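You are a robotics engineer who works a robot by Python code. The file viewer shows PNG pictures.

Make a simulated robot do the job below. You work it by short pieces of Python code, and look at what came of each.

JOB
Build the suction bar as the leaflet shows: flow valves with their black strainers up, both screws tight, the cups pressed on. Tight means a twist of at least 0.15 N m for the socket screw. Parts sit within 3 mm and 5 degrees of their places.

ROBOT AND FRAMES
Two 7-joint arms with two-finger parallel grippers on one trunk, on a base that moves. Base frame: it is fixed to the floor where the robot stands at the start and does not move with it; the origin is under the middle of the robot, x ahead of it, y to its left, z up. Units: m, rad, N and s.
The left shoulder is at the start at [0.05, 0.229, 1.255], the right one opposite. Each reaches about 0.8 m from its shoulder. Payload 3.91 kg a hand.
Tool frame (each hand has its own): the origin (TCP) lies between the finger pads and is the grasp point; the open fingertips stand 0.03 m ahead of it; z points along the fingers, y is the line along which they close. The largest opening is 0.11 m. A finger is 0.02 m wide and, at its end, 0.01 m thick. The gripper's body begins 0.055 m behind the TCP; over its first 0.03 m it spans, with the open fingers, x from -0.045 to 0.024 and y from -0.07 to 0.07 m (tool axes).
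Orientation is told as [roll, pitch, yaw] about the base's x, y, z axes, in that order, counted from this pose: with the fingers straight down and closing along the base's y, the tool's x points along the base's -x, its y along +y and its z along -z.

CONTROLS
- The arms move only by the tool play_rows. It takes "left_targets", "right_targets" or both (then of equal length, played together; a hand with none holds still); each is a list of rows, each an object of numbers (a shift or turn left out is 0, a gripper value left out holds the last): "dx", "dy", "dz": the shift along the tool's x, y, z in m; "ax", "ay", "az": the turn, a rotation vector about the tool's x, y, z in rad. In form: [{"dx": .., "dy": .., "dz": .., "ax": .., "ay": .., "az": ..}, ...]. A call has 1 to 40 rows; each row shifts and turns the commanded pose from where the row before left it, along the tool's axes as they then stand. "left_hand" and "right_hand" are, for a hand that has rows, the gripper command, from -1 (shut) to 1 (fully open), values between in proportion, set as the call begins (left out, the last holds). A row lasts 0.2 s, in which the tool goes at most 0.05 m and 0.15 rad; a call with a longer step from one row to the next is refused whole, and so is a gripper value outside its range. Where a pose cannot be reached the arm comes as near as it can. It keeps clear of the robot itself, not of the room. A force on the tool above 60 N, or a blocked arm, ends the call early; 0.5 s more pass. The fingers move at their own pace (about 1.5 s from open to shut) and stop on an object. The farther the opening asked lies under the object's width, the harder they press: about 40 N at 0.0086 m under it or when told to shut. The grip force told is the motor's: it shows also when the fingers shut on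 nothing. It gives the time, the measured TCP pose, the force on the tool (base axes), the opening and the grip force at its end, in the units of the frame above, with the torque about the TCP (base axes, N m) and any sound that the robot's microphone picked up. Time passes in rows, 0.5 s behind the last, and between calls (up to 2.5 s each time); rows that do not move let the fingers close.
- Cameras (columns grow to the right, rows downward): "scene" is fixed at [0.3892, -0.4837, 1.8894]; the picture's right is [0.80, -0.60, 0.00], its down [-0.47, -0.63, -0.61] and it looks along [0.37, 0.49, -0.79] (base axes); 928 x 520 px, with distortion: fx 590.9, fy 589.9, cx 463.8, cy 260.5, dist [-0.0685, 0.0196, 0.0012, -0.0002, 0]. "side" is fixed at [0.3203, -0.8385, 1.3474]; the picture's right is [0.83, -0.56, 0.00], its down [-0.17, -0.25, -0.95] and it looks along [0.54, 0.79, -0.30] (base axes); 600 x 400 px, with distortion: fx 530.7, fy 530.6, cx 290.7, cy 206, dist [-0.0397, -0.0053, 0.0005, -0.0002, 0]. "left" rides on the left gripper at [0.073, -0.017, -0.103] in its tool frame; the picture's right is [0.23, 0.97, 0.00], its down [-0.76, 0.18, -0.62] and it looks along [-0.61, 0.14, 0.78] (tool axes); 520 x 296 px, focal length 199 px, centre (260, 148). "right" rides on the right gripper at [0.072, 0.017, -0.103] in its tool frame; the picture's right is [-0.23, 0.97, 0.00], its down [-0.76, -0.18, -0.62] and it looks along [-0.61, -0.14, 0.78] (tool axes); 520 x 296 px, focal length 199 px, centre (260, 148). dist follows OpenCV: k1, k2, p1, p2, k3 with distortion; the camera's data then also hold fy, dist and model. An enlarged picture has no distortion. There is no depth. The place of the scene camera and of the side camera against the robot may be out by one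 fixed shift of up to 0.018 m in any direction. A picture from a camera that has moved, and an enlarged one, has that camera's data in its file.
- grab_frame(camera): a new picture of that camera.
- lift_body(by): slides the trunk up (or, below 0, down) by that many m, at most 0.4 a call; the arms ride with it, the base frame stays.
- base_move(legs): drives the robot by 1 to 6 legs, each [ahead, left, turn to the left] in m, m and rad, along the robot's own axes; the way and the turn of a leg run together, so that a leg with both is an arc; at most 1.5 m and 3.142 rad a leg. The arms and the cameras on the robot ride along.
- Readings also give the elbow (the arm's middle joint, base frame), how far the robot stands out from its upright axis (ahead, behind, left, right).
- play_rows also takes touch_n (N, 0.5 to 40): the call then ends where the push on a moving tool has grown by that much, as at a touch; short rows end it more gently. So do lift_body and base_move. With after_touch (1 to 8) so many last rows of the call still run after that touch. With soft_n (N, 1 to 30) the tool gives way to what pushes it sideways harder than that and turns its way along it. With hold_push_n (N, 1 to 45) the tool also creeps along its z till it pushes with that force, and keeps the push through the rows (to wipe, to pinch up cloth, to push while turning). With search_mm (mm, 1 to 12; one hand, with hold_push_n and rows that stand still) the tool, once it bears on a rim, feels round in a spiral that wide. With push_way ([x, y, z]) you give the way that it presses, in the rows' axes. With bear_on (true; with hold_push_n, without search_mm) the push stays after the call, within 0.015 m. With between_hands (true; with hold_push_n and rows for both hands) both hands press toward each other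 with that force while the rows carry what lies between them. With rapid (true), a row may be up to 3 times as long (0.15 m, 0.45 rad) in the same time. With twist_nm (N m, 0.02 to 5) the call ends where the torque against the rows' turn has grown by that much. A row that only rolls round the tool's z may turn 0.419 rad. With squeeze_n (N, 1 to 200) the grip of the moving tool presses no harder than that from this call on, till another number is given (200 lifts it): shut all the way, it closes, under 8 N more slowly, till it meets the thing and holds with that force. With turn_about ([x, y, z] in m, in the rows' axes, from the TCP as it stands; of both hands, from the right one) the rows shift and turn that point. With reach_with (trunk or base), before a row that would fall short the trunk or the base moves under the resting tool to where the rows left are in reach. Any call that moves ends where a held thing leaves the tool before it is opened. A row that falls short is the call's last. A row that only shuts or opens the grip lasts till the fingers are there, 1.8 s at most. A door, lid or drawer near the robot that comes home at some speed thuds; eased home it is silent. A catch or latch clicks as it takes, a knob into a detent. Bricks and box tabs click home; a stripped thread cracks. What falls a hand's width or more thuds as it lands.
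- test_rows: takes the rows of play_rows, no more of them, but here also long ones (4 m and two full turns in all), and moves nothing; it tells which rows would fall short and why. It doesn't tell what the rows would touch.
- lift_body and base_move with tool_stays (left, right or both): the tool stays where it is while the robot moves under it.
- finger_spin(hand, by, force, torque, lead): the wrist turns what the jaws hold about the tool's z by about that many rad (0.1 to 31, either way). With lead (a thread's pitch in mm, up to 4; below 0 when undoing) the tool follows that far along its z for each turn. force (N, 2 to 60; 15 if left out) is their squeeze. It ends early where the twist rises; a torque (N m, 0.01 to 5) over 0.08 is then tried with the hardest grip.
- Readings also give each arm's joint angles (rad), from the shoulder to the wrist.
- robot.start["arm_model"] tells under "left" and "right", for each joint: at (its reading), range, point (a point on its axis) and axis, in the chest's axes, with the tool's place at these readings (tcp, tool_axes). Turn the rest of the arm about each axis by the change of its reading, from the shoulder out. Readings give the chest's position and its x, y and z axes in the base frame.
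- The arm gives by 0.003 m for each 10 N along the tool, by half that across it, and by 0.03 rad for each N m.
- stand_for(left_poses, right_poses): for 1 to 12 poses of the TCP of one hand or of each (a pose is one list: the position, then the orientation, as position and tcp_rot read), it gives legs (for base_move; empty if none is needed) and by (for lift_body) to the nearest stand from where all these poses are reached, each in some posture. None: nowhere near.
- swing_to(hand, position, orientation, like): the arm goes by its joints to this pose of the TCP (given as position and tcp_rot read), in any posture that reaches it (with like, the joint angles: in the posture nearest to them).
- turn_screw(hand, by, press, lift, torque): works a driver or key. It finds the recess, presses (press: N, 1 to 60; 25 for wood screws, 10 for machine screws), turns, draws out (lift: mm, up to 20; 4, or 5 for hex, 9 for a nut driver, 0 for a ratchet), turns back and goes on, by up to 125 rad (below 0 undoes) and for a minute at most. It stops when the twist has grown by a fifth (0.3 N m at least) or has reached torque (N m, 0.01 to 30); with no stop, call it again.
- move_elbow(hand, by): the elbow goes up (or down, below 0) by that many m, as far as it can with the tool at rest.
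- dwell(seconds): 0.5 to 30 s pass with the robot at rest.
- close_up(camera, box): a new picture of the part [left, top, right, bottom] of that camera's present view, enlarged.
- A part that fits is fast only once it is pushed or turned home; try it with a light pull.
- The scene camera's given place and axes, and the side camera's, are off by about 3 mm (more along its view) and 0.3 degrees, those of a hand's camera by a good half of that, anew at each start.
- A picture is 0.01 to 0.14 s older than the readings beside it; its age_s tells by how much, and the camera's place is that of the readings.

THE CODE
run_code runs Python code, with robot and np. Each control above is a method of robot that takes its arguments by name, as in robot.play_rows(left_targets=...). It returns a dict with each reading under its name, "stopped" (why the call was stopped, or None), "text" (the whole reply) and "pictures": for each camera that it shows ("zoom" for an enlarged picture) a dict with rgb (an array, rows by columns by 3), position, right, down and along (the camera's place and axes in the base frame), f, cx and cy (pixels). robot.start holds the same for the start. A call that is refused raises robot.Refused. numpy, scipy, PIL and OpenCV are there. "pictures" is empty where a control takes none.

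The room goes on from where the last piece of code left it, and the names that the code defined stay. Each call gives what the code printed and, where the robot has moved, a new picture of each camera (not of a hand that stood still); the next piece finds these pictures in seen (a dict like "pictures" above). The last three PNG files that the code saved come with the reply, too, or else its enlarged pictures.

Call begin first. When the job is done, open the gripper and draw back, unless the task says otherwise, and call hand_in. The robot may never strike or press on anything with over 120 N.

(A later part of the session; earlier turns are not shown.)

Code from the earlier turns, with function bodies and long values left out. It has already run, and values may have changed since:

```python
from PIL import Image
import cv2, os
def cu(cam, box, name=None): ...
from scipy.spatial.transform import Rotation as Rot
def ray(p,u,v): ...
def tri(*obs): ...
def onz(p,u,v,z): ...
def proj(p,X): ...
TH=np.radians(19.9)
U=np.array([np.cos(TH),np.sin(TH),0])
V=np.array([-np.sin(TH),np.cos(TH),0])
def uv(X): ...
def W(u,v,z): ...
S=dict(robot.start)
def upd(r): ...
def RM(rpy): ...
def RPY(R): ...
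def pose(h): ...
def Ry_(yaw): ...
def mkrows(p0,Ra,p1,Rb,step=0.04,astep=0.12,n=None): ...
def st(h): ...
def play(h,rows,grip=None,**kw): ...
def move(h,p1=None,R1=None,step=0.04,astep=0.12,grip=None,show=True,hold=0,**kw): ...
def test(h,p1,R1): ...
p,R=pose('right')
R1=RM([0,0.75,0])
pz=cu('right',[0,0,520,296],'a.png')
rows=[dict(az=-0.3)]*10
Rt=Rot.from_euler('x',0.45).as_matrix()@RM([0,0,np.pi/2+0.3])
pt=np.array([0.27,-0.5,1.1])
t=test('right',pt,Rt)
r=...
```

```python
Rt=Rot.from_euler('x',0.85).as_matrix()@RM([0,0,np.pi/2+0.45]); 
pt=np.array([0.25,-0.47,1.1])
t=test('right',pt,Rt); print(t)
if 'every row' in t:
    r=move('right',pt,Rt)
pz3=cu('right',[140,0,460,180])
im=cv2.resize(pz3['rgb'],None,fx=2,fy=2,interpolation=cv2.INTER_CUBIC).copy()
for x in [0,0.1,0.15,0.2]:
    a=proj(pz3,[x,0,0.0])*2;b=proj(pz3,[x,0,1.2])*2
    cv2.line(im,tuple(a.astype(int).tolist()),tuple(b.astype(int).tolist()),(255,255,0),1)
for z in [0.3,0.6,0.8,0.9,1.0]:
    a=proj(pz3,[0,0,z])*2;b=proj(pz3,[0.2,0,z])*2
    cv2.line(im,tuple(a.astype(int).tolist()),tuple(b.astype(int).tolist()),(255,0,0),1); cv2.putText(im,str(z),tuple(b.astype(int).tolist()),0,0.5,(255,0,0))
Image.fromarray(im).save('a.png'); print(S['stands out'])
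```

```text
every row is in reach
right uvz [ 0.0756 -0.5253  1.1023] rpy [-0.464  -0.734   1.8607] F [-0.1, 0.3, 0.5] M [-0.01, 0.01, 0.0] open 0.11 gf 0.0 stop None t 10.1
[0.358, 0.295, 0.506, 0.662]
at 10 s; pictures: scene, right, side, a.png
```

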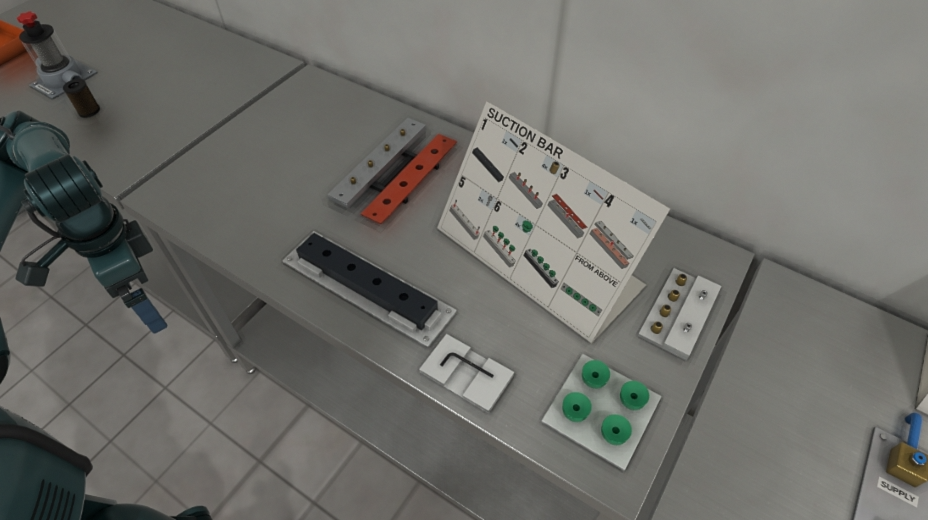

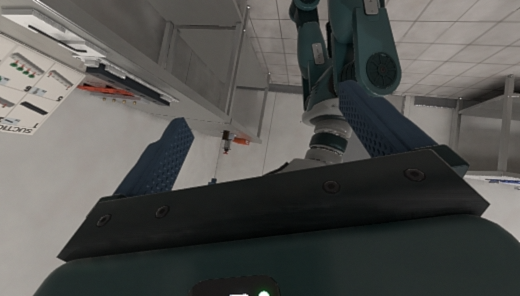

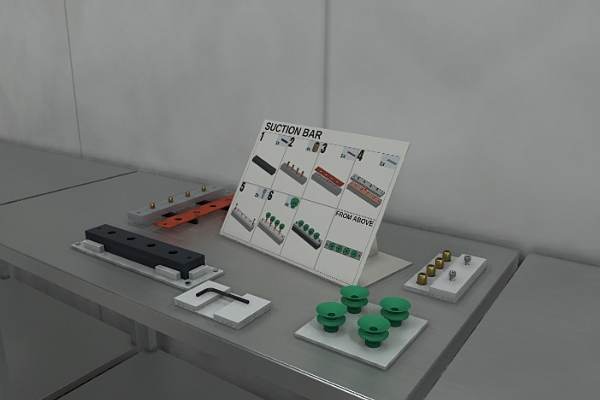

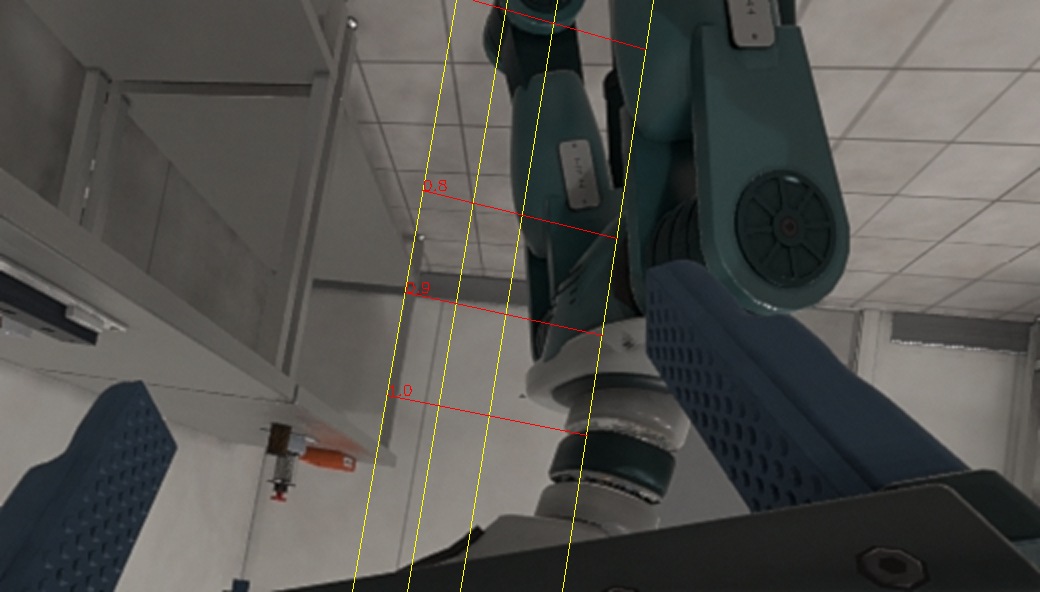

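```python
r=move('right',np.array([0.33,-0.25,1.15]),RM([0,0,0.3]))
def base_uv():
    x,y,h=S['robot x, y, heading']; q=uv(np.array([x,y,0])); return np.array([q[0],q[1],h-TH])
def goto(u,v,hd,**kw):
    x,y,h=S['robot x, y, heading']; d=W(u,v,0)[:2]-[x,y]
    a=d@[np.cos(h),np.sin(h)]; l=d@[-np.sin(h),np.cos(h)]; t=hd+TH-h
    legs=[]
    if np.hypot(a,l)>0.004: legs.append([float(a),float(l),0.0])
    if abs(t)>0.01:
        if kw.pop('turn_first',False):
            h2=hd+TH; a=d@[np.cos(h2),np.sin(h2)]; l=d@[-np.sin(h2),np.cos(h2)]
            legs=[[0,0,float(t)]]+([[float(a),float(l),0.0]] if np.hypot(a,l)>0.004 else [])
        else: legs.append([0,0,float(t)])
    kw.pop('turn_first',None)
    r=upd(robot.base_move(legs=legs,**kw)); print('base',base_uv(),r['stopped'],S['stands out']); return r
r=goto(0.28,0.10,0,turn_first=True); print(r['text'])
```

```text
right uvz [ 0.2248 -0.3458  1.1508] rpy [-0.002   0.002  -0.0493] F [1.2, 0.5, 0.5] M [-0.02, -0.01, 0.0] open 0.11 gf 0.0 stop None t 13.8
base [0.2674 0.1026 0.0037] None [0.377, 0.295, 0.505, 0.568]
clock: 16.9
left_position: [0.4584, 0.4435, 1.245]
left_tcp_rot: [0.002, -0.003, 0.351]
left_ft_force: [-0.3, -1.0, -0.5]
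left_moment: [-0.01, 0.02, -0.01]
left_opening: 0.1102
left_gripper_force: 0.0
left_joint angles: [1.892, 0.803, -1.237, 2.138, -1.054, 1.902, -1.679]
left_elbow: [0.323, 0.6894, 1.3256]
right_position: [0.6144, 0.0625, 1.1512]
right_tcp_rot: [-0.001, 0.001, 0.65]
right_ft_force: [-0.9, 0.2, -0.7]
right_moment: [0.01, 0.0, 0.0]
right_opening: 0.11
right_gripper_force: 0.1
right_joint angles: [1.686, 1.155, -1.342, 2.262, 1.826, -1.798, 0.84]
right_elbow: [0.5715, -0.2258, 1.2679]
trunk travel left (down, up): [-0.468, 0.035]
robot x, y, heading: [0.2165, 0.1875, 0.351]
stands out: [0.377, 0.295, 0.505, 0.568]
chest position: [0.22, 0.1847, 1.2476]
chest axes: [[0.9399, 0.3414, 0.0009], [-0.3414, 0.9399, 0.0005], [-0.0007, -0.0008, 1.0]]
at 17 s; pictures: scene, right, left, side
```

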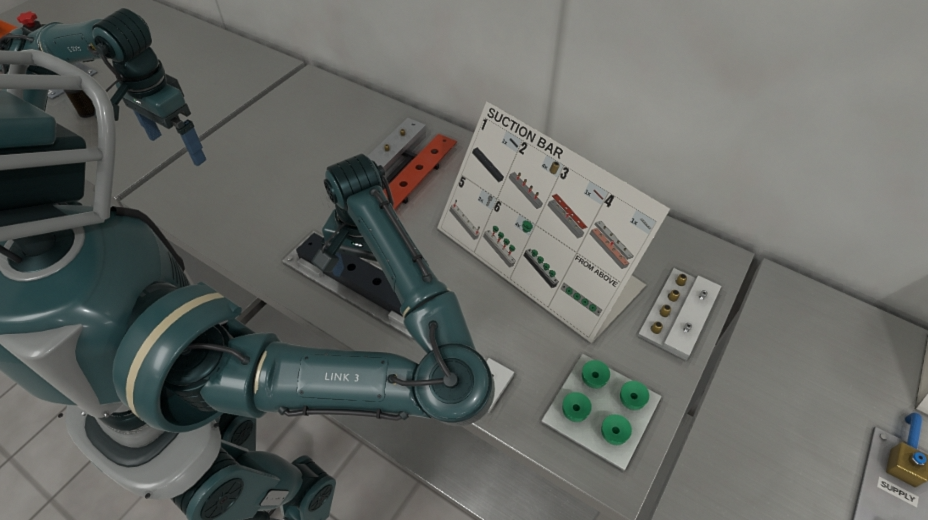

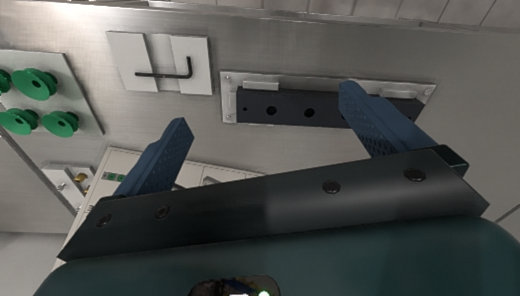

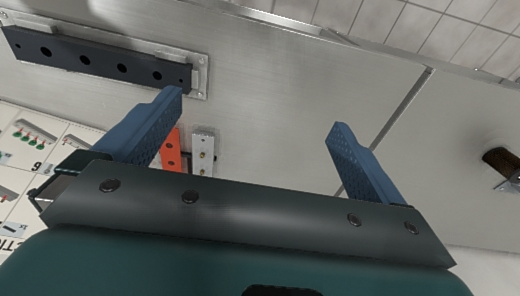

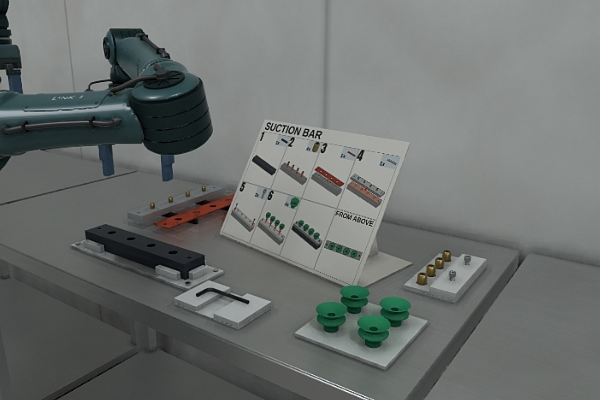

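```python
SIZE={'scene':(928,520),'side':(600,400),'left':(520,296),'right':(520,296)}
FULL={}
def full(cam):
    FULL[cam]=robot.grab_frame(camera=cam)['pictures'][cam]; return FULL[cam]
def projfull(cam,X):
    p=FULL[cam]; d=np.array(X)-p['position']; z=d@p['along']; x=d@p['right']/z; y=d@p['down']/z
    if 'dist' in p:
        k1,k2,p1,p2,k3=p['dist']; r2=x*x+y*y; g=1+k1*r2+k2*r2*r2
        x,y=x*g+2*p1*x*y+p2*(r2+2*x*x), y*g+p1*(r2+2*y*y)+2*p2*x*y
    return np.array([p['cx']+p['f']*x,p['cy']+p.get('fy',p['f'])*y]),z
def look(cam,X,zoom=6,name=None,fresh=False):
    if fresh or cam not in FULL: full(cam)
    c,z=projfull(cam,X); w,h=SIZE[cam]; bw,bh=w/zoom,h/zoom
    if z<=0 or not(0<c[0]<w and 0<c[1]<h): return None
    l=min(max(c[0]-bw/2,0),w-bw); t=min(max(c[1]-bh/2,0),h-bh)
    p=cu(cam,[int(round(l)),int(round(t)),int(round(l+bw)),int(round(t+bh))],name); p['cam']=cam
    if cam in('left','right'): p['tcp']=pose(cam)
    return p
def projN(p,X):
    d=X-p['position']; z=d@p['along']
    return np.stack([p['cx']+p['f']*(d@p['right'])/z, p['cy']+p['f']*(d@p['down'])/z],-1)
PO=-0.5  # pixel index = coordinate + PO
def ortho(p,C,half=(0.02,0.02),res=0.0001,A=None,B=None):
    # top view: picture's up = +u, picture's left = +v
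    A=-V if A is None else A; B=-U if B is None else B
    nx=int(2*half[0]/res); ny=int(2*half[1]/res)
    a=(np.arange(nx)-(nx-1)/2)*res; b=(np.arange(ny)-(ny-1)/2)*res
    X=np.array(C)+a[None,:,None]*A+b[:,None,None]*B
    q=(projN(p,X)+PO).astype(np.float32)
    return cv2.remap(p['rgb'],q[...,0],q[...,1],cv2.INTER_CUBIC)
from scipy.ndimage import map_coordinates, gaussian_filter1d, gaussian_filter
from scipy.optimize import least_squares
def fitcirc(p,C,r0,sign=1,chan=None,search=0.008,dr=0.0015,arc=None,fixr=False):
    # circle in a level plane; sign=+1: darker inside
    g=p['rgb'].astype(float); g=g.mean(2) if chan is None else g@np.array(chan,float)
    g=gaussian_filter(g,1.0)
    th=np.linspace(0,2*np.pi,72,endpoint=False) if arc is None else np.linspace(arc[0],arc[1],72)
    D=np.cos(th)[:,None]*U+np.sin(th)[:,None]*V
    def samp(X):
        q=projN(p,X)+PO; return map_coordinates(g,[q[...,1],q[...,0]],order=1,mode='nearest')
    C=np.array(C,float)
    if search>0:
        o=np.arange(-search,search+1e-9,0.0004); G=C+o[:,None,None]*U+o[None,:,None]*V
        e=max(0.0007,0.12*r0)
        sc=np.clip(sign*(samp(G[:,:,None,:]+(r0+e)*D)-samp(G[:,:,None,:]+(r0-e)*D)),-15,15).mean(-1)
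        i,j=np.unravel_index(sc.argmax(),sc.shape); C=G[i,j]
    r=r0
    for it in range(3):
        rr=np.arange(r-dr,r+dr,0.00004)
        P=samp(C+rr[None,:,None]*D[:,None,:]); dP=sign*gaussian_filter1d(P,3,axis=1,order=1,mode='nearest')
        k=dP.argmax(1); wgt=dP.max(1); E=C+rr[k][:,None]*D
        ok=(k>1)&(k<len(rr)-2)&(wgt>0.25*np.median(wgt))
        if ok.sum()<12: return None
        f=lambda x:(np.linalg.norm(E[ok,:2]-x[:2],axis=1)-(r0 if fixr else x[2]))*1000
        s=least_squares(f,[C[0],C[1],r],loss='cauchy',f_scale=0.1); C=np.array([s.x[0],s.x[1],C[2]]); r=r0 if fixr else s.x[2]
        dr=max(dr*0.7,0.0006)
    res=np.abs(f(s.x))
    return dict(C=C,r=r,px=proj(p,C),q=float((res<0.2).sum()/72),med=float(np.median(res)))
def sheet(ims,cols,name,gain=1):
    h=max(i.shape[0] for i in ims); w=max(i.shape[1] for i in ims); rows=-(-len(ims)//cols)
    out=np.zeros((rows*h,cols*w,3),np.uint8)
    for k,i in enumerate(ims): out[k//cols*h:k//cols*h+i.shape[0],k%cols*w:k%cols*w+i.shape[1]]=np.clip(i.astype(float)*gain,0,255)
    Image.fromarray(out).save(name)
HOLES=[np.array(x) for x in [[0.6005,0.3416,0.936],[0.6161,0.2975,0.936],[0.6386,0.2352,0.936],[0.6613,0.1727,0.936],[0.6836,0.1101,0.936],[0.6994,0.0667,0.936]]]
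r=move('right',W(0.70,-0.03,1.07),Ry_(0)); full('right')
ims=[]
for X in HOLES:
    p=look('right',X,4)
    if p is not None: ims.append(p['rgb'])
sheet(ims,3,'a.png',1.8)
```

```text
right uvz [ 0.7011 -0.0299  1.0697] rpy [-0.002   0.003   0.0017] F [-0.5, 0.3, 0.5] M [0.0, -0.02, 0.0] open 0.11 gf 0.1 stop None t 19.1
at 19 s; pictures: scene, right, side, a.png
```

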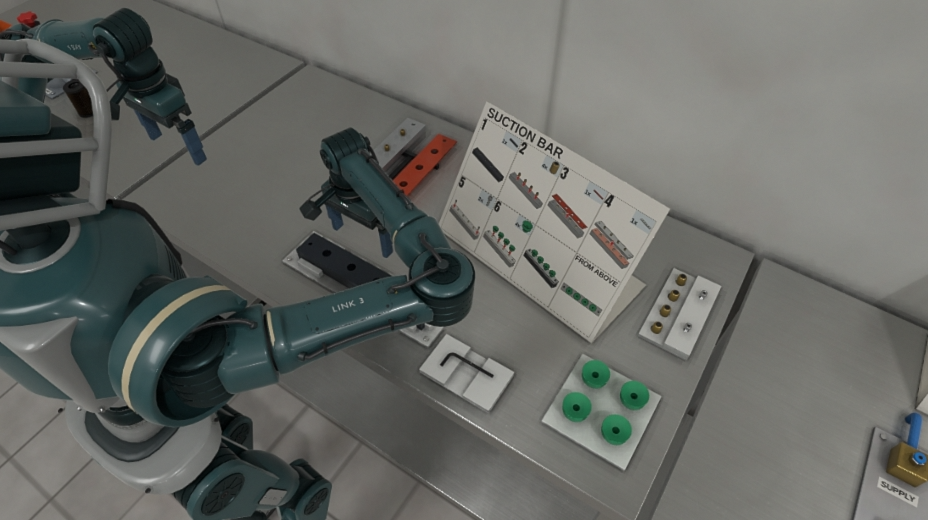

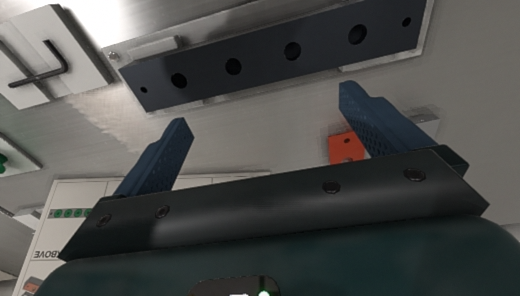

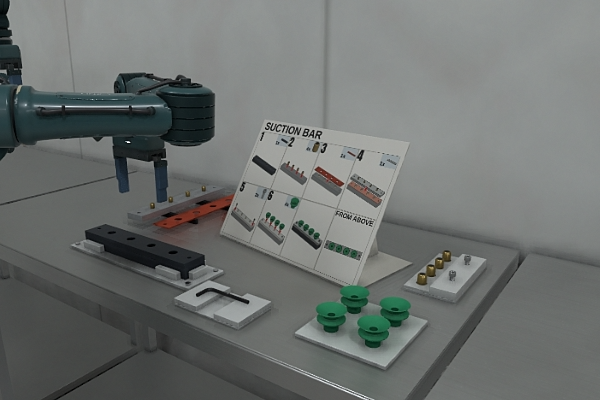

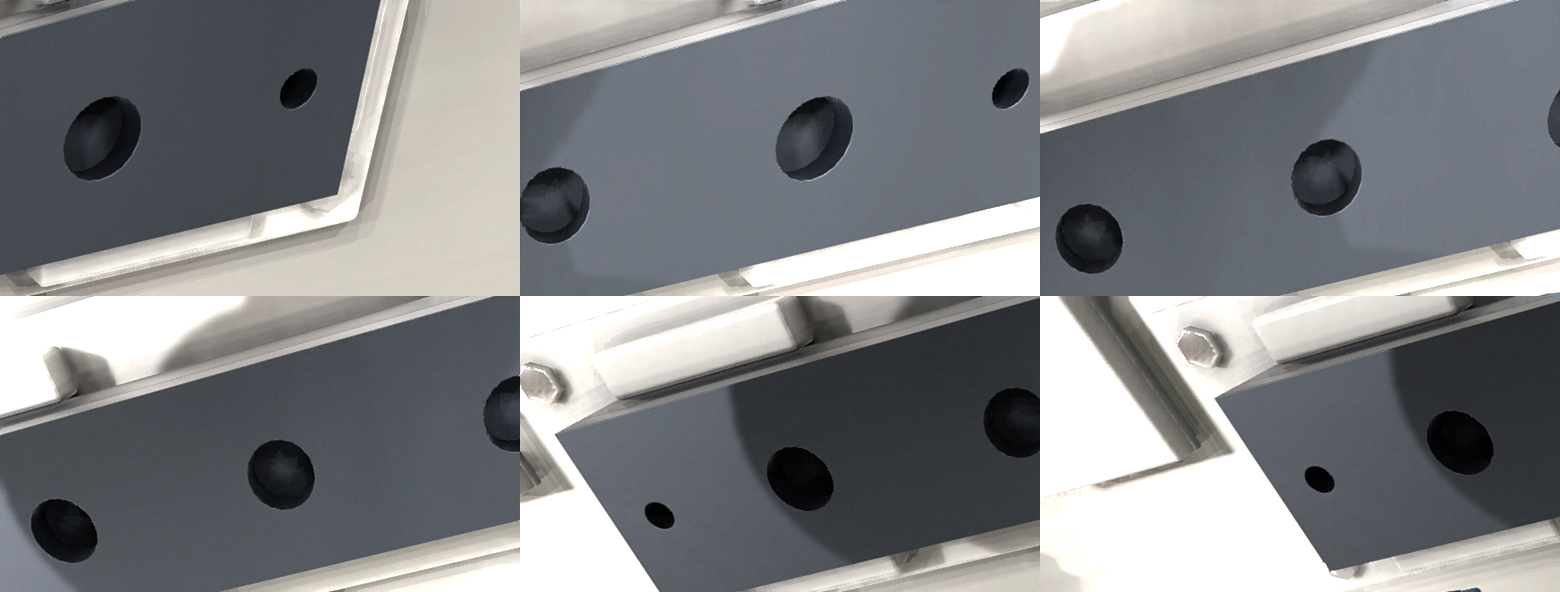

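```python
RAD=[0.0043,0.0097,0.0097,0.0097,0.0097,0.0043]
OBS=[]
def masked(cam,X):
    c,z=projfull(cam,X)
    if z<=0 or not(12<c[0]<508 and 10<c[1]<165): return True
    if cam=='right':
        polys=[[(105,205),(140,140),(175,108),(203,130),(185,195)],[(330,75),(355,70),(400,95),(475,150),(480,175),(365,165),(330,115)]]
    else:
        polys=[[(75,165),(125,100),(170,78),(192,85),(190,120),(150,175)],[(318,125),(340,112),(380,145),(420,215),(345,205)]]
    return any(cv2.pointPolygonTest(np.array(q,np.float32),(float(c[0]),float(c[1])),False)>0 for q in polys)
def obs_holes(cam,idx=range(6),search=0.012):
    full(cam); out=[]
    for i in idx:
        if masked(cam,HOLES[i]): continue
        p=look(cam,HOLES[i],5); f=fitcirc(p,HOLES[i],RAD[i],search=search)
        if f is None: continue
        print(i,uv(f['C']),round(f['r']*1000,2),round(f['q'],2),round(f['med'],3))
        OBS.append(dict(cam=cam,id=i,p=p,f=f,pose=len(POSES)))
    POSES.append(pose(cam))
POSES=[]
obs_holes('right')
def tilt(yaw,ty=0,tx=0): return Ry_(yaw)@Rot.from_rotvec([tx,ty,0]).as_matrix()
for pos,R in [((0.70,-0.03,1.01),Ry_(0)),((0.68,-0.06,1.04),Ry_(0.8)),((0.68,-0.10,1.05),Ry_(1.57)),((0.68,0.04,1.02),Ry_(1.57))]:
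    t=test('right',W(*pos),R)
    if 'every row' not in t: print(t); continue
    move('right',W(*pos),R,hold=2); obs_holes('right')
```

```text
0 [0.6886 0.1277 0.936 ] 4.32 1.0 0.025
1 [0.6891 0.0794 0.936 ] 9.75 1.0 0.051
2 [0.6897 0.0102 0.936 ] 9.74 0.99 0.05
3 [ 0.6904 -0.059   0.936 ] 9.72 1.0 0.024
4 [ 0.6911 -0.1282  0.936 ] 9.73 0.97 0.059
5 [ 0.6914 -0.1764  0.936 ] 4.34 1.0 0.025
right uvz [ 0.7009 -0.0305  1.0102] rpy [ 0.006   0.001  -0.0013] F [-0.4, -0.3, 0.2] M [-0.01, 0.03, -0.01] open 0.11 gf 0.0 stop None t 20.0
0 [0.6883 0.1308 0.936 ] 4.38 1.0 0.029
1 [0.6887 0.082  0.936 ] 9.85 1.0 0.058
2 [0.6894 0.012  0.936 ] 9.84 0.97 0.024
3 [ 0.6901 -0.0579  0.936 ] 9.84 1.0 0.022
4 [ 0.6907 -0.1277  0.936 ] 9.83 0.97 0.055
5 [ 0.6911 -0.1764  0.936 ] 4.4 1.0 0.03
right uvz [ 0.681  -0.0589  1.0404] rpy [-0.002  -0.001   0.8017] F [-0.1, 0.2, 0.9] M [0.0, 0.0, 0.02] open 0.11 gf 0.1 stop None t 22.1
2 [0.6901 0.0134 0.936 ] 9.77 1.0 0.029
3 [ 0.6907 -0.0563  0.936 ] 9.79 0.97 0.027
4 [ 0.6913 -0.1258  0.936 ] 9.77 0.93 0.053
right uvz [ 0.6783 -0.0981  1.0514] rpy [0.003  0.001  1.5667] F [0.4, 0.2, -0.5] M [-0.01, -0.02, -0.02] open 0.11 gf 0.0 stop None t 24.1
2 [0.691  0.0136 0.936 ] 9.77 0.97 0.028
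3 [ 0.6916 -0.0561  0.936 ] 9.77 1.0 0.028
4 [ 0.6923 -0.1257  0.936 ] 9.78 0.97 0.04
right uvz [0.6771 0.0384 1.0168] rpy [-0.002   0.001   1.5717] F [-0.1, 0.6, 0.8] M [0.02, 0.02, 0.03] open 0.11 gf 0.0 stop None t 25.5
0 [0.6907 0.1246 0.936 ] 4.28 1.0 0.054
1 [0.6911 0.0764 0.936 ] 9.73 1.0 0.054
2 [0.6917 0.0073 0.936 ] 9.72 0.94 0.051
at 26 s; pictures: scene, right, side, 093_zoom.png, 094_zoom.png, 095_zoom.png
```

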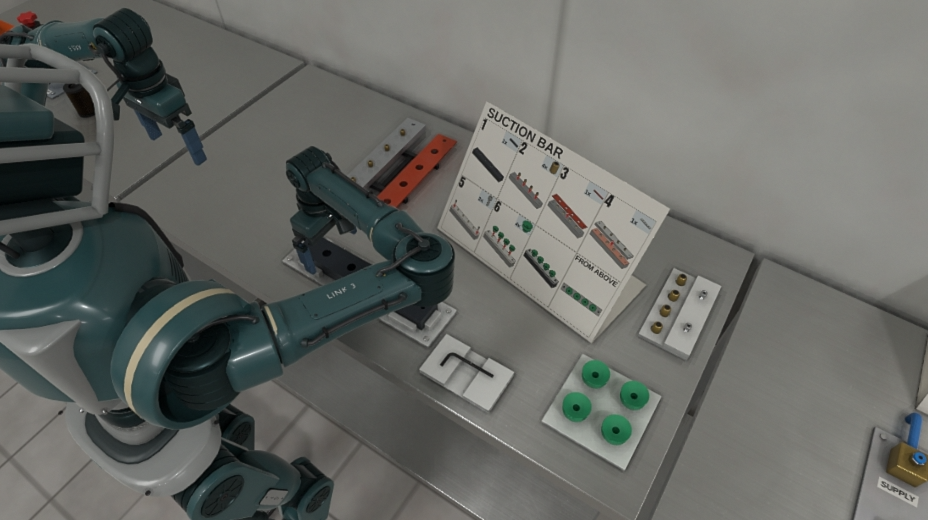

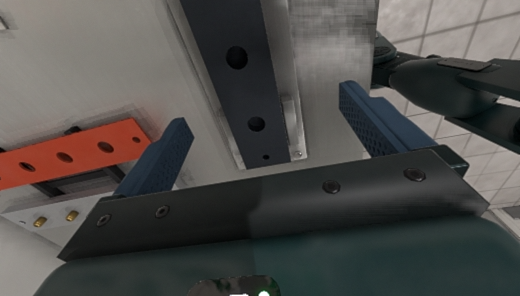

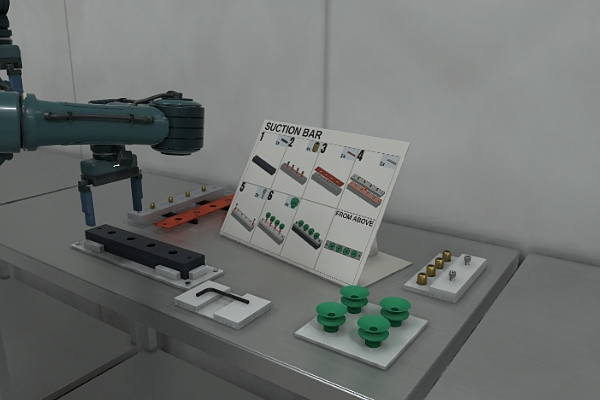

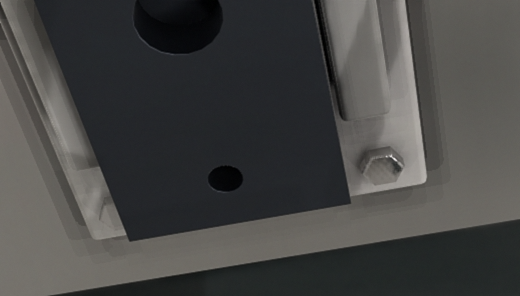

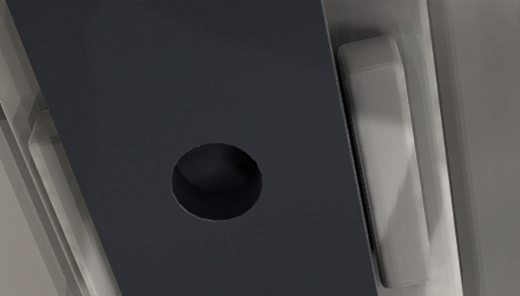

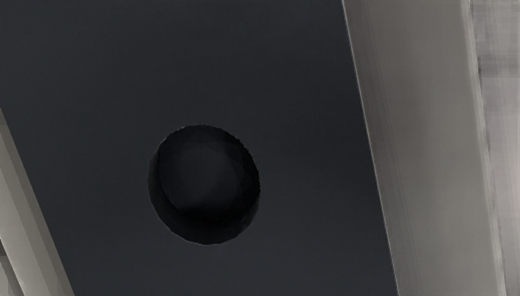

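```python
HOLES=[W(0.688,v,0.945) for v in (0.121,0.075,0.008,-0.058,-0.125,-0.171)]
RAD=[0.0042,0.0094,0.0094,0.0094,0.0094,0.0042]
for pos,R in [((0.68,0.0,1.05),Ry_(2.3)),((0.67,-0.03,1.05),Ry_(3.0)),((0.68,-0.04,1.06),tilt(1.57,0.3)),((0.68,-0.06,1.05),tilt(1.57,0,0.35)),((0.68,-0.06,1.05),tilt(1.3,0,-0.35)),((0.68,-0.03,1.05),tilt(0,0.35)),((0.68,-0.03,1.05),tilt(0,-0.15,0.3)),((0.68,0.0,1.05),Ry_(-0.8)),((0.68,-0.0,1.04),Ry_(-1.4))]:
    t=test('right',W(*pos),R)
    if 'every row' not in t: print(t); continue
    move('right',W(*pos),R,hold=2); obs_holes('right',search=0.008)
```

```text
right uvz [ 0.6838 -0.0006  1.0508] rpy [0.003  0.004  2.3027] F [0.5, 0.5, -0.3] M [-0.04, 0.0, 0.0] open 0.11 gf 0.0 stop None t 27.5
0 [0.6901 0.1196 0.945 ] 4.13 1.0 0.057
1 [0.6905 0.0731 0.945 ] 9.41 0.99 0.053
2 [0.691  0.0062 0.945 ] 9.46 1.0 0.028
3 [ 0.6916 -0.0606  0.945 ] 9.47 0.93 0.022
right uvz [ 0.6699 -0.0306  1.0507] rpy [-0.007  -0.003   2.9969] F [-0.2, 0.3, 0.0] M [0.01, 0.01, 0.0] open 0.11 gf 0.0 stop None t 29.2
0 [0.6931 0.1193 0.945 ] 4.13 1.0 0.03
1 [0.6936 0.073  0.945 ] 9.37 0.99 0.052
2 [0.6942 0.0066 0.945 ] 9.42 0.94 0.028
3 [ 0.6948 -0.0598  0.945 ] 9.42 1.0 0.027
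4 [ 0.6955 -0.1263  0.945 ] 9.37 0.94 0.04
right uvz [ 0.6782 -0.0391  1.059 ] rpy [-0.005   0.302   1.5637] F [-0.6, 0.4, 0.0] M [0.0, -0.03, 0.03] open 0.11 gf 0.1 stop None t 32.5
2 [0.6891 0.0071 0.945 ] 9.39 1.0 0.026
3 [ 0.6896 -0.0596  0.945 ] 9.37 0.94 0.054
4 [ 0.69   -0.1263  0.945 ] 9.4 1.0 0.027
right uvz [ 0.6822 -0.0612  1.05  ] rpy [-0.347   0.002   1.5717] F [0.7, 0.7, 0.8] M [-0.02, 0.0, -0.01] open 0.11 gf 0.1 stop None t 34.0
2 [0.6871 0.0061 0.945 ] 9.31 1.0 0.049
3 [ 0.6876 -0.0604  0.945 ] 9.34 0.97 0.029
right uvz [ 0.6799 -0.0576  1.0501] rpy [0.353  0.002  1.3057] F [0.6, 0.7, -0.4] M [-0.01, -0.03, 0.02] open 0.11 gf 0.1 stop None t 35.9
2 [0.6893 0.0074 0.945 ] 9.37 1.0 0.055
3 [ 0.6899 -0.0593  0.945 ] 9.38 0.96 0.026
4 [ 0.69   -0.1261  0.945 ] 8.9 0.92 0.055
right uvz [ 0.6794 -0.0308  1.0502] rpy [-0.003   0.341  -0.0083] F [0.3, 0.2, 0.1] M [0.01, 0.01, -0.01] open 0.11 gf 0.0 stop None t 38.8
0 [0.6868 0.1246 0.945 ] 4.18 1.0 0.025
2 [0.6881 0.0108 0.945 ] 9.42 0.97 0.025
3 [ 0.6888 -0.0563  0.945 ] 9.41 1.0 0.028
right uvz [ 0.6799 -0.0306  1.0525] rpy [-0.295  -0.145   0.0267] F [-0.5, 0.6, -0.8] M [-0.02, 0.0, 0.04] open 0.11 gf 0.2 stop None t 40.3
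0 [0.6852 0.1238 0.945 ] 4.13 1.0 0.051
1 [0.6856 0.0776 0.945 ] 9.33 1.0 0.04
2 [0.6861 0.0114 0.945 ] 9.32 1.0 0.029
3 [ 0.6866 -0.0548  0.945 ] 9.3 1.0 0.031
4 [ 0.6871 -0.1209  0.945 ] 9.3 0.99 0.03
5 [ 0.6875 -0.1669  0.945 ] 4.12 0.97 0.024
right uvz [0.6794 0.0001 1.0473] rpy [ 0.001  -0.001  -0.8003] F [-0.6, 0.9, -0.5] M [0.0, -0.03, 0.03] open 0.11 gf 0.1 stop None t 42.4
1 [0.688  0.0782 0.945 ] 9.38 0.68 0.051
2 [0.6885 0.0117 0.945 ] 9.36 1.0 0.028
3 [ 0.6891 -0.055   0.945 ] 9.37 1.0 0.026
4 [ 0.6896 -0.1217  0.945 ] 9.39 1.0 0.026
right uvz [0.6812 0.0004 1.0406] rpy [ 0.      0.     -1.4053] F [0.1, -0.6, 0.1] M [-0.05, 0.03, 0.01] open 0.11 gf 0.0 stop None t 43.9
2 [0.6908 0.0125 0.945 ] 9.34 0.99 0.027
3 [ 0.6914 -0.0539  0.945 ] 9.33 1.0 0.057
at 44 s; pictures: scene, right, side, 150_zoom.png, 154_zoom.png, 155_zoom.png
```

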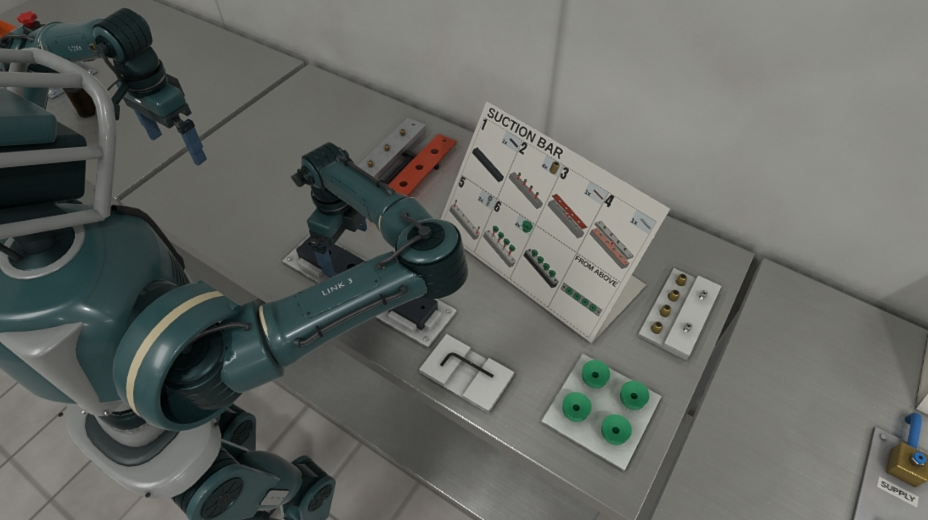

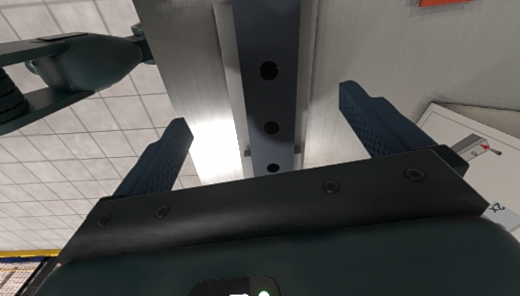

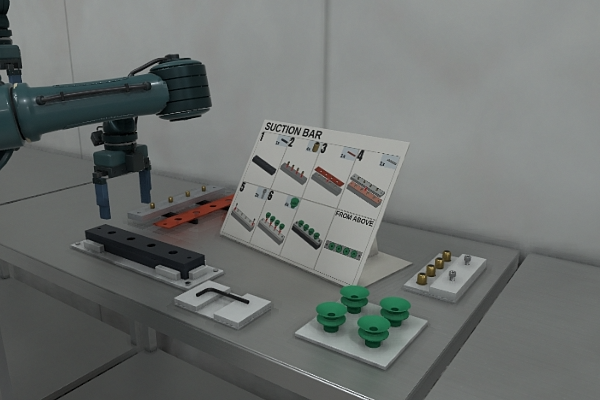

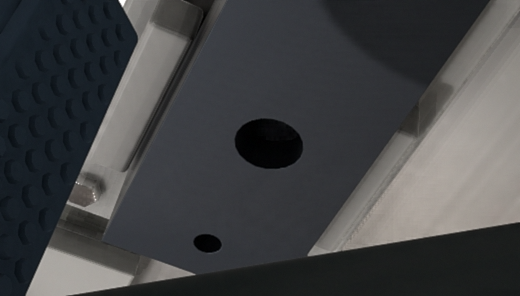

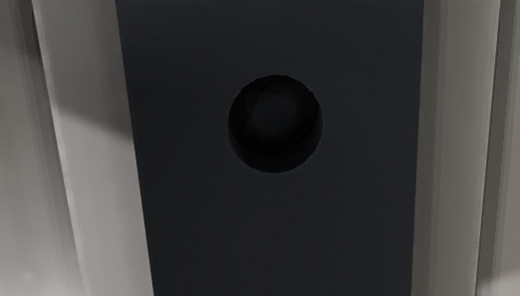

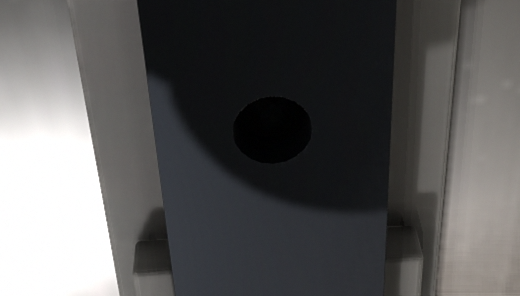

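```python
def corr(p,c):
    # c: shift (3) and turn (3) in camera axes, focal scale
    M=np.stack([p['right'],p['down'],p['along']],1); u_,_,vt=np.linalg.svd(M); M=u_@vt
    q=dict(p); q['position']=np.array(p['position'])+M@c[:3]; M2=M@Rot.from_rotvec(c[3:6]).as_matrix()
    q['right'],q['down'],q['along']=M2.T; q['f']=p['f']*(1+c[6]); return q
def ba(cam,usef=False,fixpts=None):
    ob=[o for o in OBS if o['cam']==cam and o['f']['q']>0.925]
    def res(x):
        c=x[:7].copy(); P=x[7:].reshape(-1,3); out=[]
        for o in ob:
            q=corr(o['p'],c); X=P[o['id']]; o_,d=ray(q,*o['f']['px']); e=np.cross(X-o_,d); out+= list(e*1000)
        out+=list(c[:3]/0.003*0.2)+list(c[3:6]/0.005*0.2)+[c[6]/(0.01 if usef else 1e-6)*0.2]
        if fixpts is not None: out+=list((P-np.array(fixpts)).ravel()*1000*3)
        return np.array(out)
    s=least_squares(res,np.r_[np.zeros(7),np.array(HOLES).ravel()],x_scale=0.001)
    r=res(s.x)[:3*len(ob)].reshape(-1,3); cov=np.linalg.inv(s.jac.T@s.jac)*np.mean(r**2)*1.5
    print('rms',np.sqrt((r**2).sum(1).mean()),'c',s.x[:7]*1000,'sd',np.sqrt(np.diag(cov))[:10]*1000)
    for P in s.x[7:].reshape(-1,3): print(uv(P))
    return s.x,r,ob
x,r,ob=ba('right'); 
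for k in range(len(POSES)):
    rr=[r[i] for i,o in enumerate(ob) if o['pose']==k]
    if rr: print(k,np.round(np.mean(rr,0),2),np.round(np.std(rr,0),2))
x2,r2,ob=ba('right',True)
# given mount against the reading
for o in OBS[::9]:
    p,R=o['p']['tcp']; print(R.T@(o['p']['position']-p), R.T@o['p']['along'], o['p']['f'])
```

```text
rms 0.7562487680616053 c [ 0.0761  2.8623  6.1699  9.5202 -2.2567 -1.2688 -0.    ] sd [0.6357 0.7171 0.5344 2.8118 2.6714 2.1311 0.0027 0.3948 0.8379 1.0655]
[0.6895 0.1208 0.9425]
[0.69   0.0746 0.943 ]
[0.6903 0.0088 0.9429]
[ 0.6908 -0.0571  0.9429]
[ 0.6917 -0.1237  0.9421]
[ 0.6941 -0.1749  0.9362]
0 [-0.59 -0.55 -0.18] [0.26 0.34 0.08]
1 [0.31 0.33 0.18] [0.15 0.1  0.11]
2 [0.61 0.25 0.25] [0.23 0.05 0.06]
3 [-0.39 -0.8  -0.38] [0.36 0.11 0.16]
4 [-0.1  -0.85 -0.43] [0.66 0.1  0.23]
5 [0.34 0.72 0.18] [0.13 0.06 0.16]
6 [-0.38 -0.57  0.02] [0.04 0.23 0.11]
7 [-0.23  0.11 -0.04] [0.14 0.2  0.03]
8 [-0.02  0.71  0.41] [0.08 0.09 0.05]
9 [0.77 0.33 0.08] [0.18 0.08 0.07]
10 [0.1  0.49 0.19] [0.13 0.28 0.24]
11 [ 0.29 -0.02  0.09] [0.25 0.19 0.09]
12 [-0.47  0.28 -0.34] [0.08 0.14 0.16]
13 [ 0.19  0.23 -0.06] [0.16 0.03 0.01]
rms 0.7503687395587078 c [-0.1839  2.6999  7.7107  8.5967 -1.2621 -0.4293 -8.8184] sd [0.6688 0.7226 1.4556 2.9113 2.7993 2.2419 7.7581 0.4015 0.8431 1.0612]
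[0.6897 0.1209 0.9426]
[0.6901 0.0746 0.943 ]
[0.6903 0.0088 0.943 ]
[ 0.6907 -0.0572  0.9429]
[ 0.6916 -0.1237  0.9421]
[ 0.694  -0.1752  0.936 ]
[ 0.0716  0.0168 -0.106 ] [-0.6064 -0.1404  0.7827] 993.6
[ 0.0729  0.0171 -0.1035] [-0.6069 -0.1418  0.7821] 993.6
[ 0.0719  0.016  -0.1028] [-0.6067 -0.1423  0.782 ] 980.3
[ 0.0731  0.0172 -0.1048] [-0.6057 -0.1394  0.7833] 993.6
[ 0.0713  0.0182 -0.1043] [-0.6088 -0.1438  0.7803] 993.6
[ 0.0724  0.0181 -0.1033] [-0.6066 -0.1421  0.7822] 980.3
at 44 s; pictures: none, as the robot has not moved
```

```python
r=robot.grab_frame(camera='right'); print(r['text']); print({k:v for k,v in r['pictures']['right'].items() if k!='rgb'})
print(S['right_position'],S['right_tcp_rot'])
for i in range(3):
    r=upd(robot.dwell(seconds=1)); p=full('right'); P,R=pose('right')
    print(S['clock'],S['right_position'],S['right_tcp_rot'],S['chest position'],p['position'],R.T@(p['position']-P),R.T@p['along'])
    pp=look('right',HOLES[3],5); f=fitcirc(pp,HOLES[3],RAD[3]); print(uv(f['C']),f['px'],pp['cx'],pp['cy'],pp['position'])
for o in OBS:
    print(o['pose'],o['id'],o['p']['position'],o['p']['along'],o['p']['age_s']) if o['pose']<3 else None
```

```text
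taken
{'position': array([0.6195, 0.3045, 1.1443]), 'right': array([ 0.9601,  0.2796, -0.0006]), 'down': array([ 0.2189, -0.7504,  0.6237]), 'along': array([ 0.174 , -0.5988, -0.7818]), 'f': 198.7, 'cx': 260.0, 'cy': 148.0, 'age_s': 0.029}
[0.6404, 0.2322, 1.0406] [0.0, 0.0, -1.058]
44.9 [0.6403, 0.2321, 1.0405] [-0.002, -0.001, -1.055] [0.2223, 0.1847, 1.2489] [0.6193 0.3044 1.1442] [ 0.0731  0.0172 -0.1038] [-0.6063 -0.1411  0.7826]
[ 0.6914 -0.0537  0.945 ] [272.2288 130.5619] 215.0 230.5 [0.6193 0.3044 1.1442]
45.9 [0.6403, 0.2321, 1.0406] [-0.002, -0.001, -1.055] [0.2223, 0.1847, 1.2489] [0.6193 0.3044 1.1443] [ 0.0731  0.0172 -0.1038] [-0.6064 -0.141   0.7826]
[ 0.6914 -0.0538  0.945 ] [271.968  133.2919] 215.6 231.9 [0.6193 0.3044 1.1443]
46.9 [0.6403, 0.2321, 1.0406] [-0.002, -0.001, -1.055] [0.2223, 0.1847, 1.2489] [0.6193 0.3044 1.1443] [ 0.0731  0.0172 -0.1038] [-0.6064 -0.141   0.7826]
[ 0.6914 -0.0538  0.945 ] [271.9883 133.2963] 215.6 231.9 [0.6193 0.3044 1.1443]
0 0 [0.5966 0.2021 1.1759] [ 0.6162  0.0732 -0.7842] 0.023
0 1 [0.5966 0.2021 1.1759] [ 0.6162  0.0732 -0.7842] 0.023
0 2 [0.5966 0.2021 1.1759] [ 0.6162  0.0732 -0.7842] 0.023
0 3 [0.5966 0.2021 1.1759] [ 0.6162  0.0732 -0.7842] 0.023
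0 4 [0.5966 0.2021 1.1759] [ 0.6162  0.0732 -0.7842] 0.023
0 5 [0.5966 0.2021 1.1759] [ 0.6162  0.0732 -0.7842] 0.023
1 0 [0.5953 0.2007 1.1139] [ 0.6167  0.0766 -0.7835] 0.027
1 1 [0.5953 0.2007 1.1139] [ 0.6167  0.0766 -0.7835] 0.027
1 2 [0.5953 0.2007 1.1139] [ 0.6167  0.0766 -0.7835] 0.027
1 3 [0.5953 0.2007 1.1139] [ 0.6167  0.0766 -0.7835] 0.027
1 4 [0.5953 0.2007 1.1139] [ 0.6167  0.0766 -0.7835] 0.027
1 5 [0.5953 0.2007 1.1139] [ 0.6167  0.0766 -0.7835] 0.027
2 2 [0.6144 0.1182 1.1445] [ 0.3799  0.4966 -0.7804] 0.019
2 3 [0.6144 0.1182 1.1445] [ 0.3799  0.4966 -0.7804] 0.019
2 4 [0.6144 0.1182 1.1445] [ 0.3799  0.4966 -0.7804] 0.019
at 47 s; pictures: scene, side, 160_zoom.png, 163_zoom.png, 166_zoom.png
```

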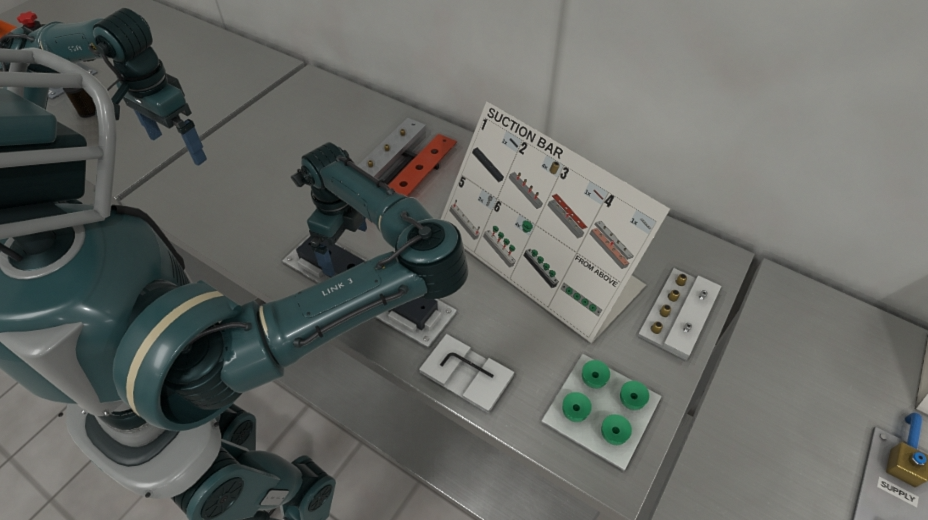

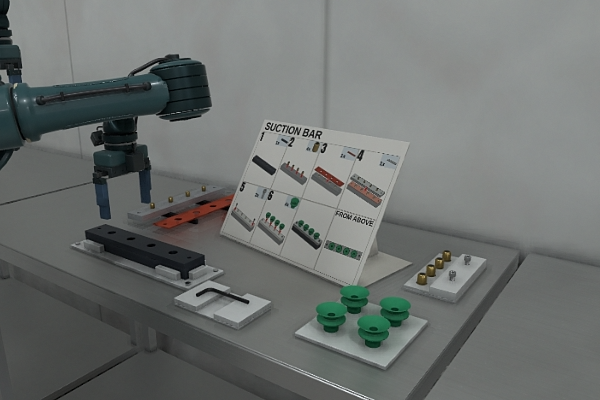

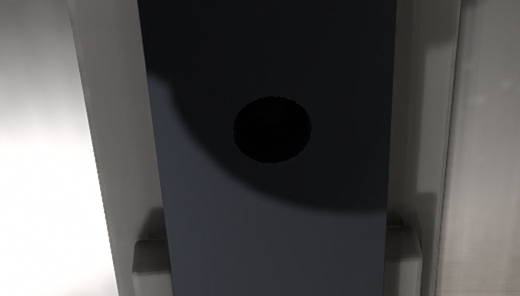

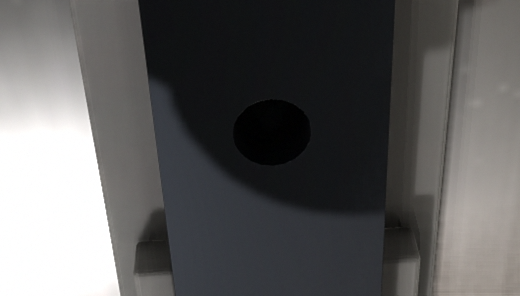

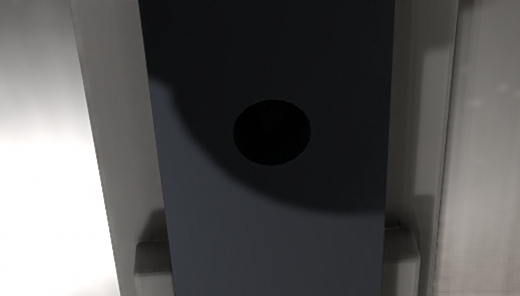

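```python
move('right',W(0.62,-0.2,1.08),Ry_(0),hold=1)
CAMT={'right':None}
def tool_cam(h):
    # the camera as given, in tool axes
    s=1 if h=='right' else -1
    return None
FT=[];ims=[]
for g in [1,0.3,-0.4]:
    play('right',[{}],grip=g); upd(robot.dwell(seconds=0.5)); full('right'); P,R=pose('right'); op=S['right_opening']; print(op)
    for s in(-1,1):
        p=look('right',P+R@np.array([0,s*op/2,0.02]),6); FT.append((op,s,p)); ims.append(p['rgb'].copy())
        for x in(-0.01,0.01):
            q=proj(p,P+R@np.array([x,s*op/2,0.03])); cv2.circle(ims[-1],(int(q[0]),int(q[1])),2,(255,0,0),-1); print(s,x,q)
sheet(ims,2,'a.png',1.5)
```

```text
right uvz [ 0.6231 -0.1976  1.0784] rpy [-0.001   0.003   0.0037] F [0.0, 0.5, -0.3] M [-0.01, 0.03, -0.02] open 0.11 gf 0.1 stop None t 49.9
0.11
-1 -0.01 [310.6218 165.6109]
-1 0.01 [247.1457  44.2686]
1 -0.01 [234.8565 182.0885]
1 0.01 [234.0867  34.6536]
0.0721
-1 -0.01 [300.0809 167.0828]
-1 0.01 [246.1468  42.7789]
1 -0.01 [251.9785 179.5168]
1 0.01 [238.4336  36.043 ]
0.0331
-1 -0.01 [286.3635 170.0152]
-1 0.01 [242.3013  41.2419]
1 -0.01 [264.5732 173.1946]
1 0.01 [238.8148  34.9466]
at 54 s; pictures: scene, right, side, a.png
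```

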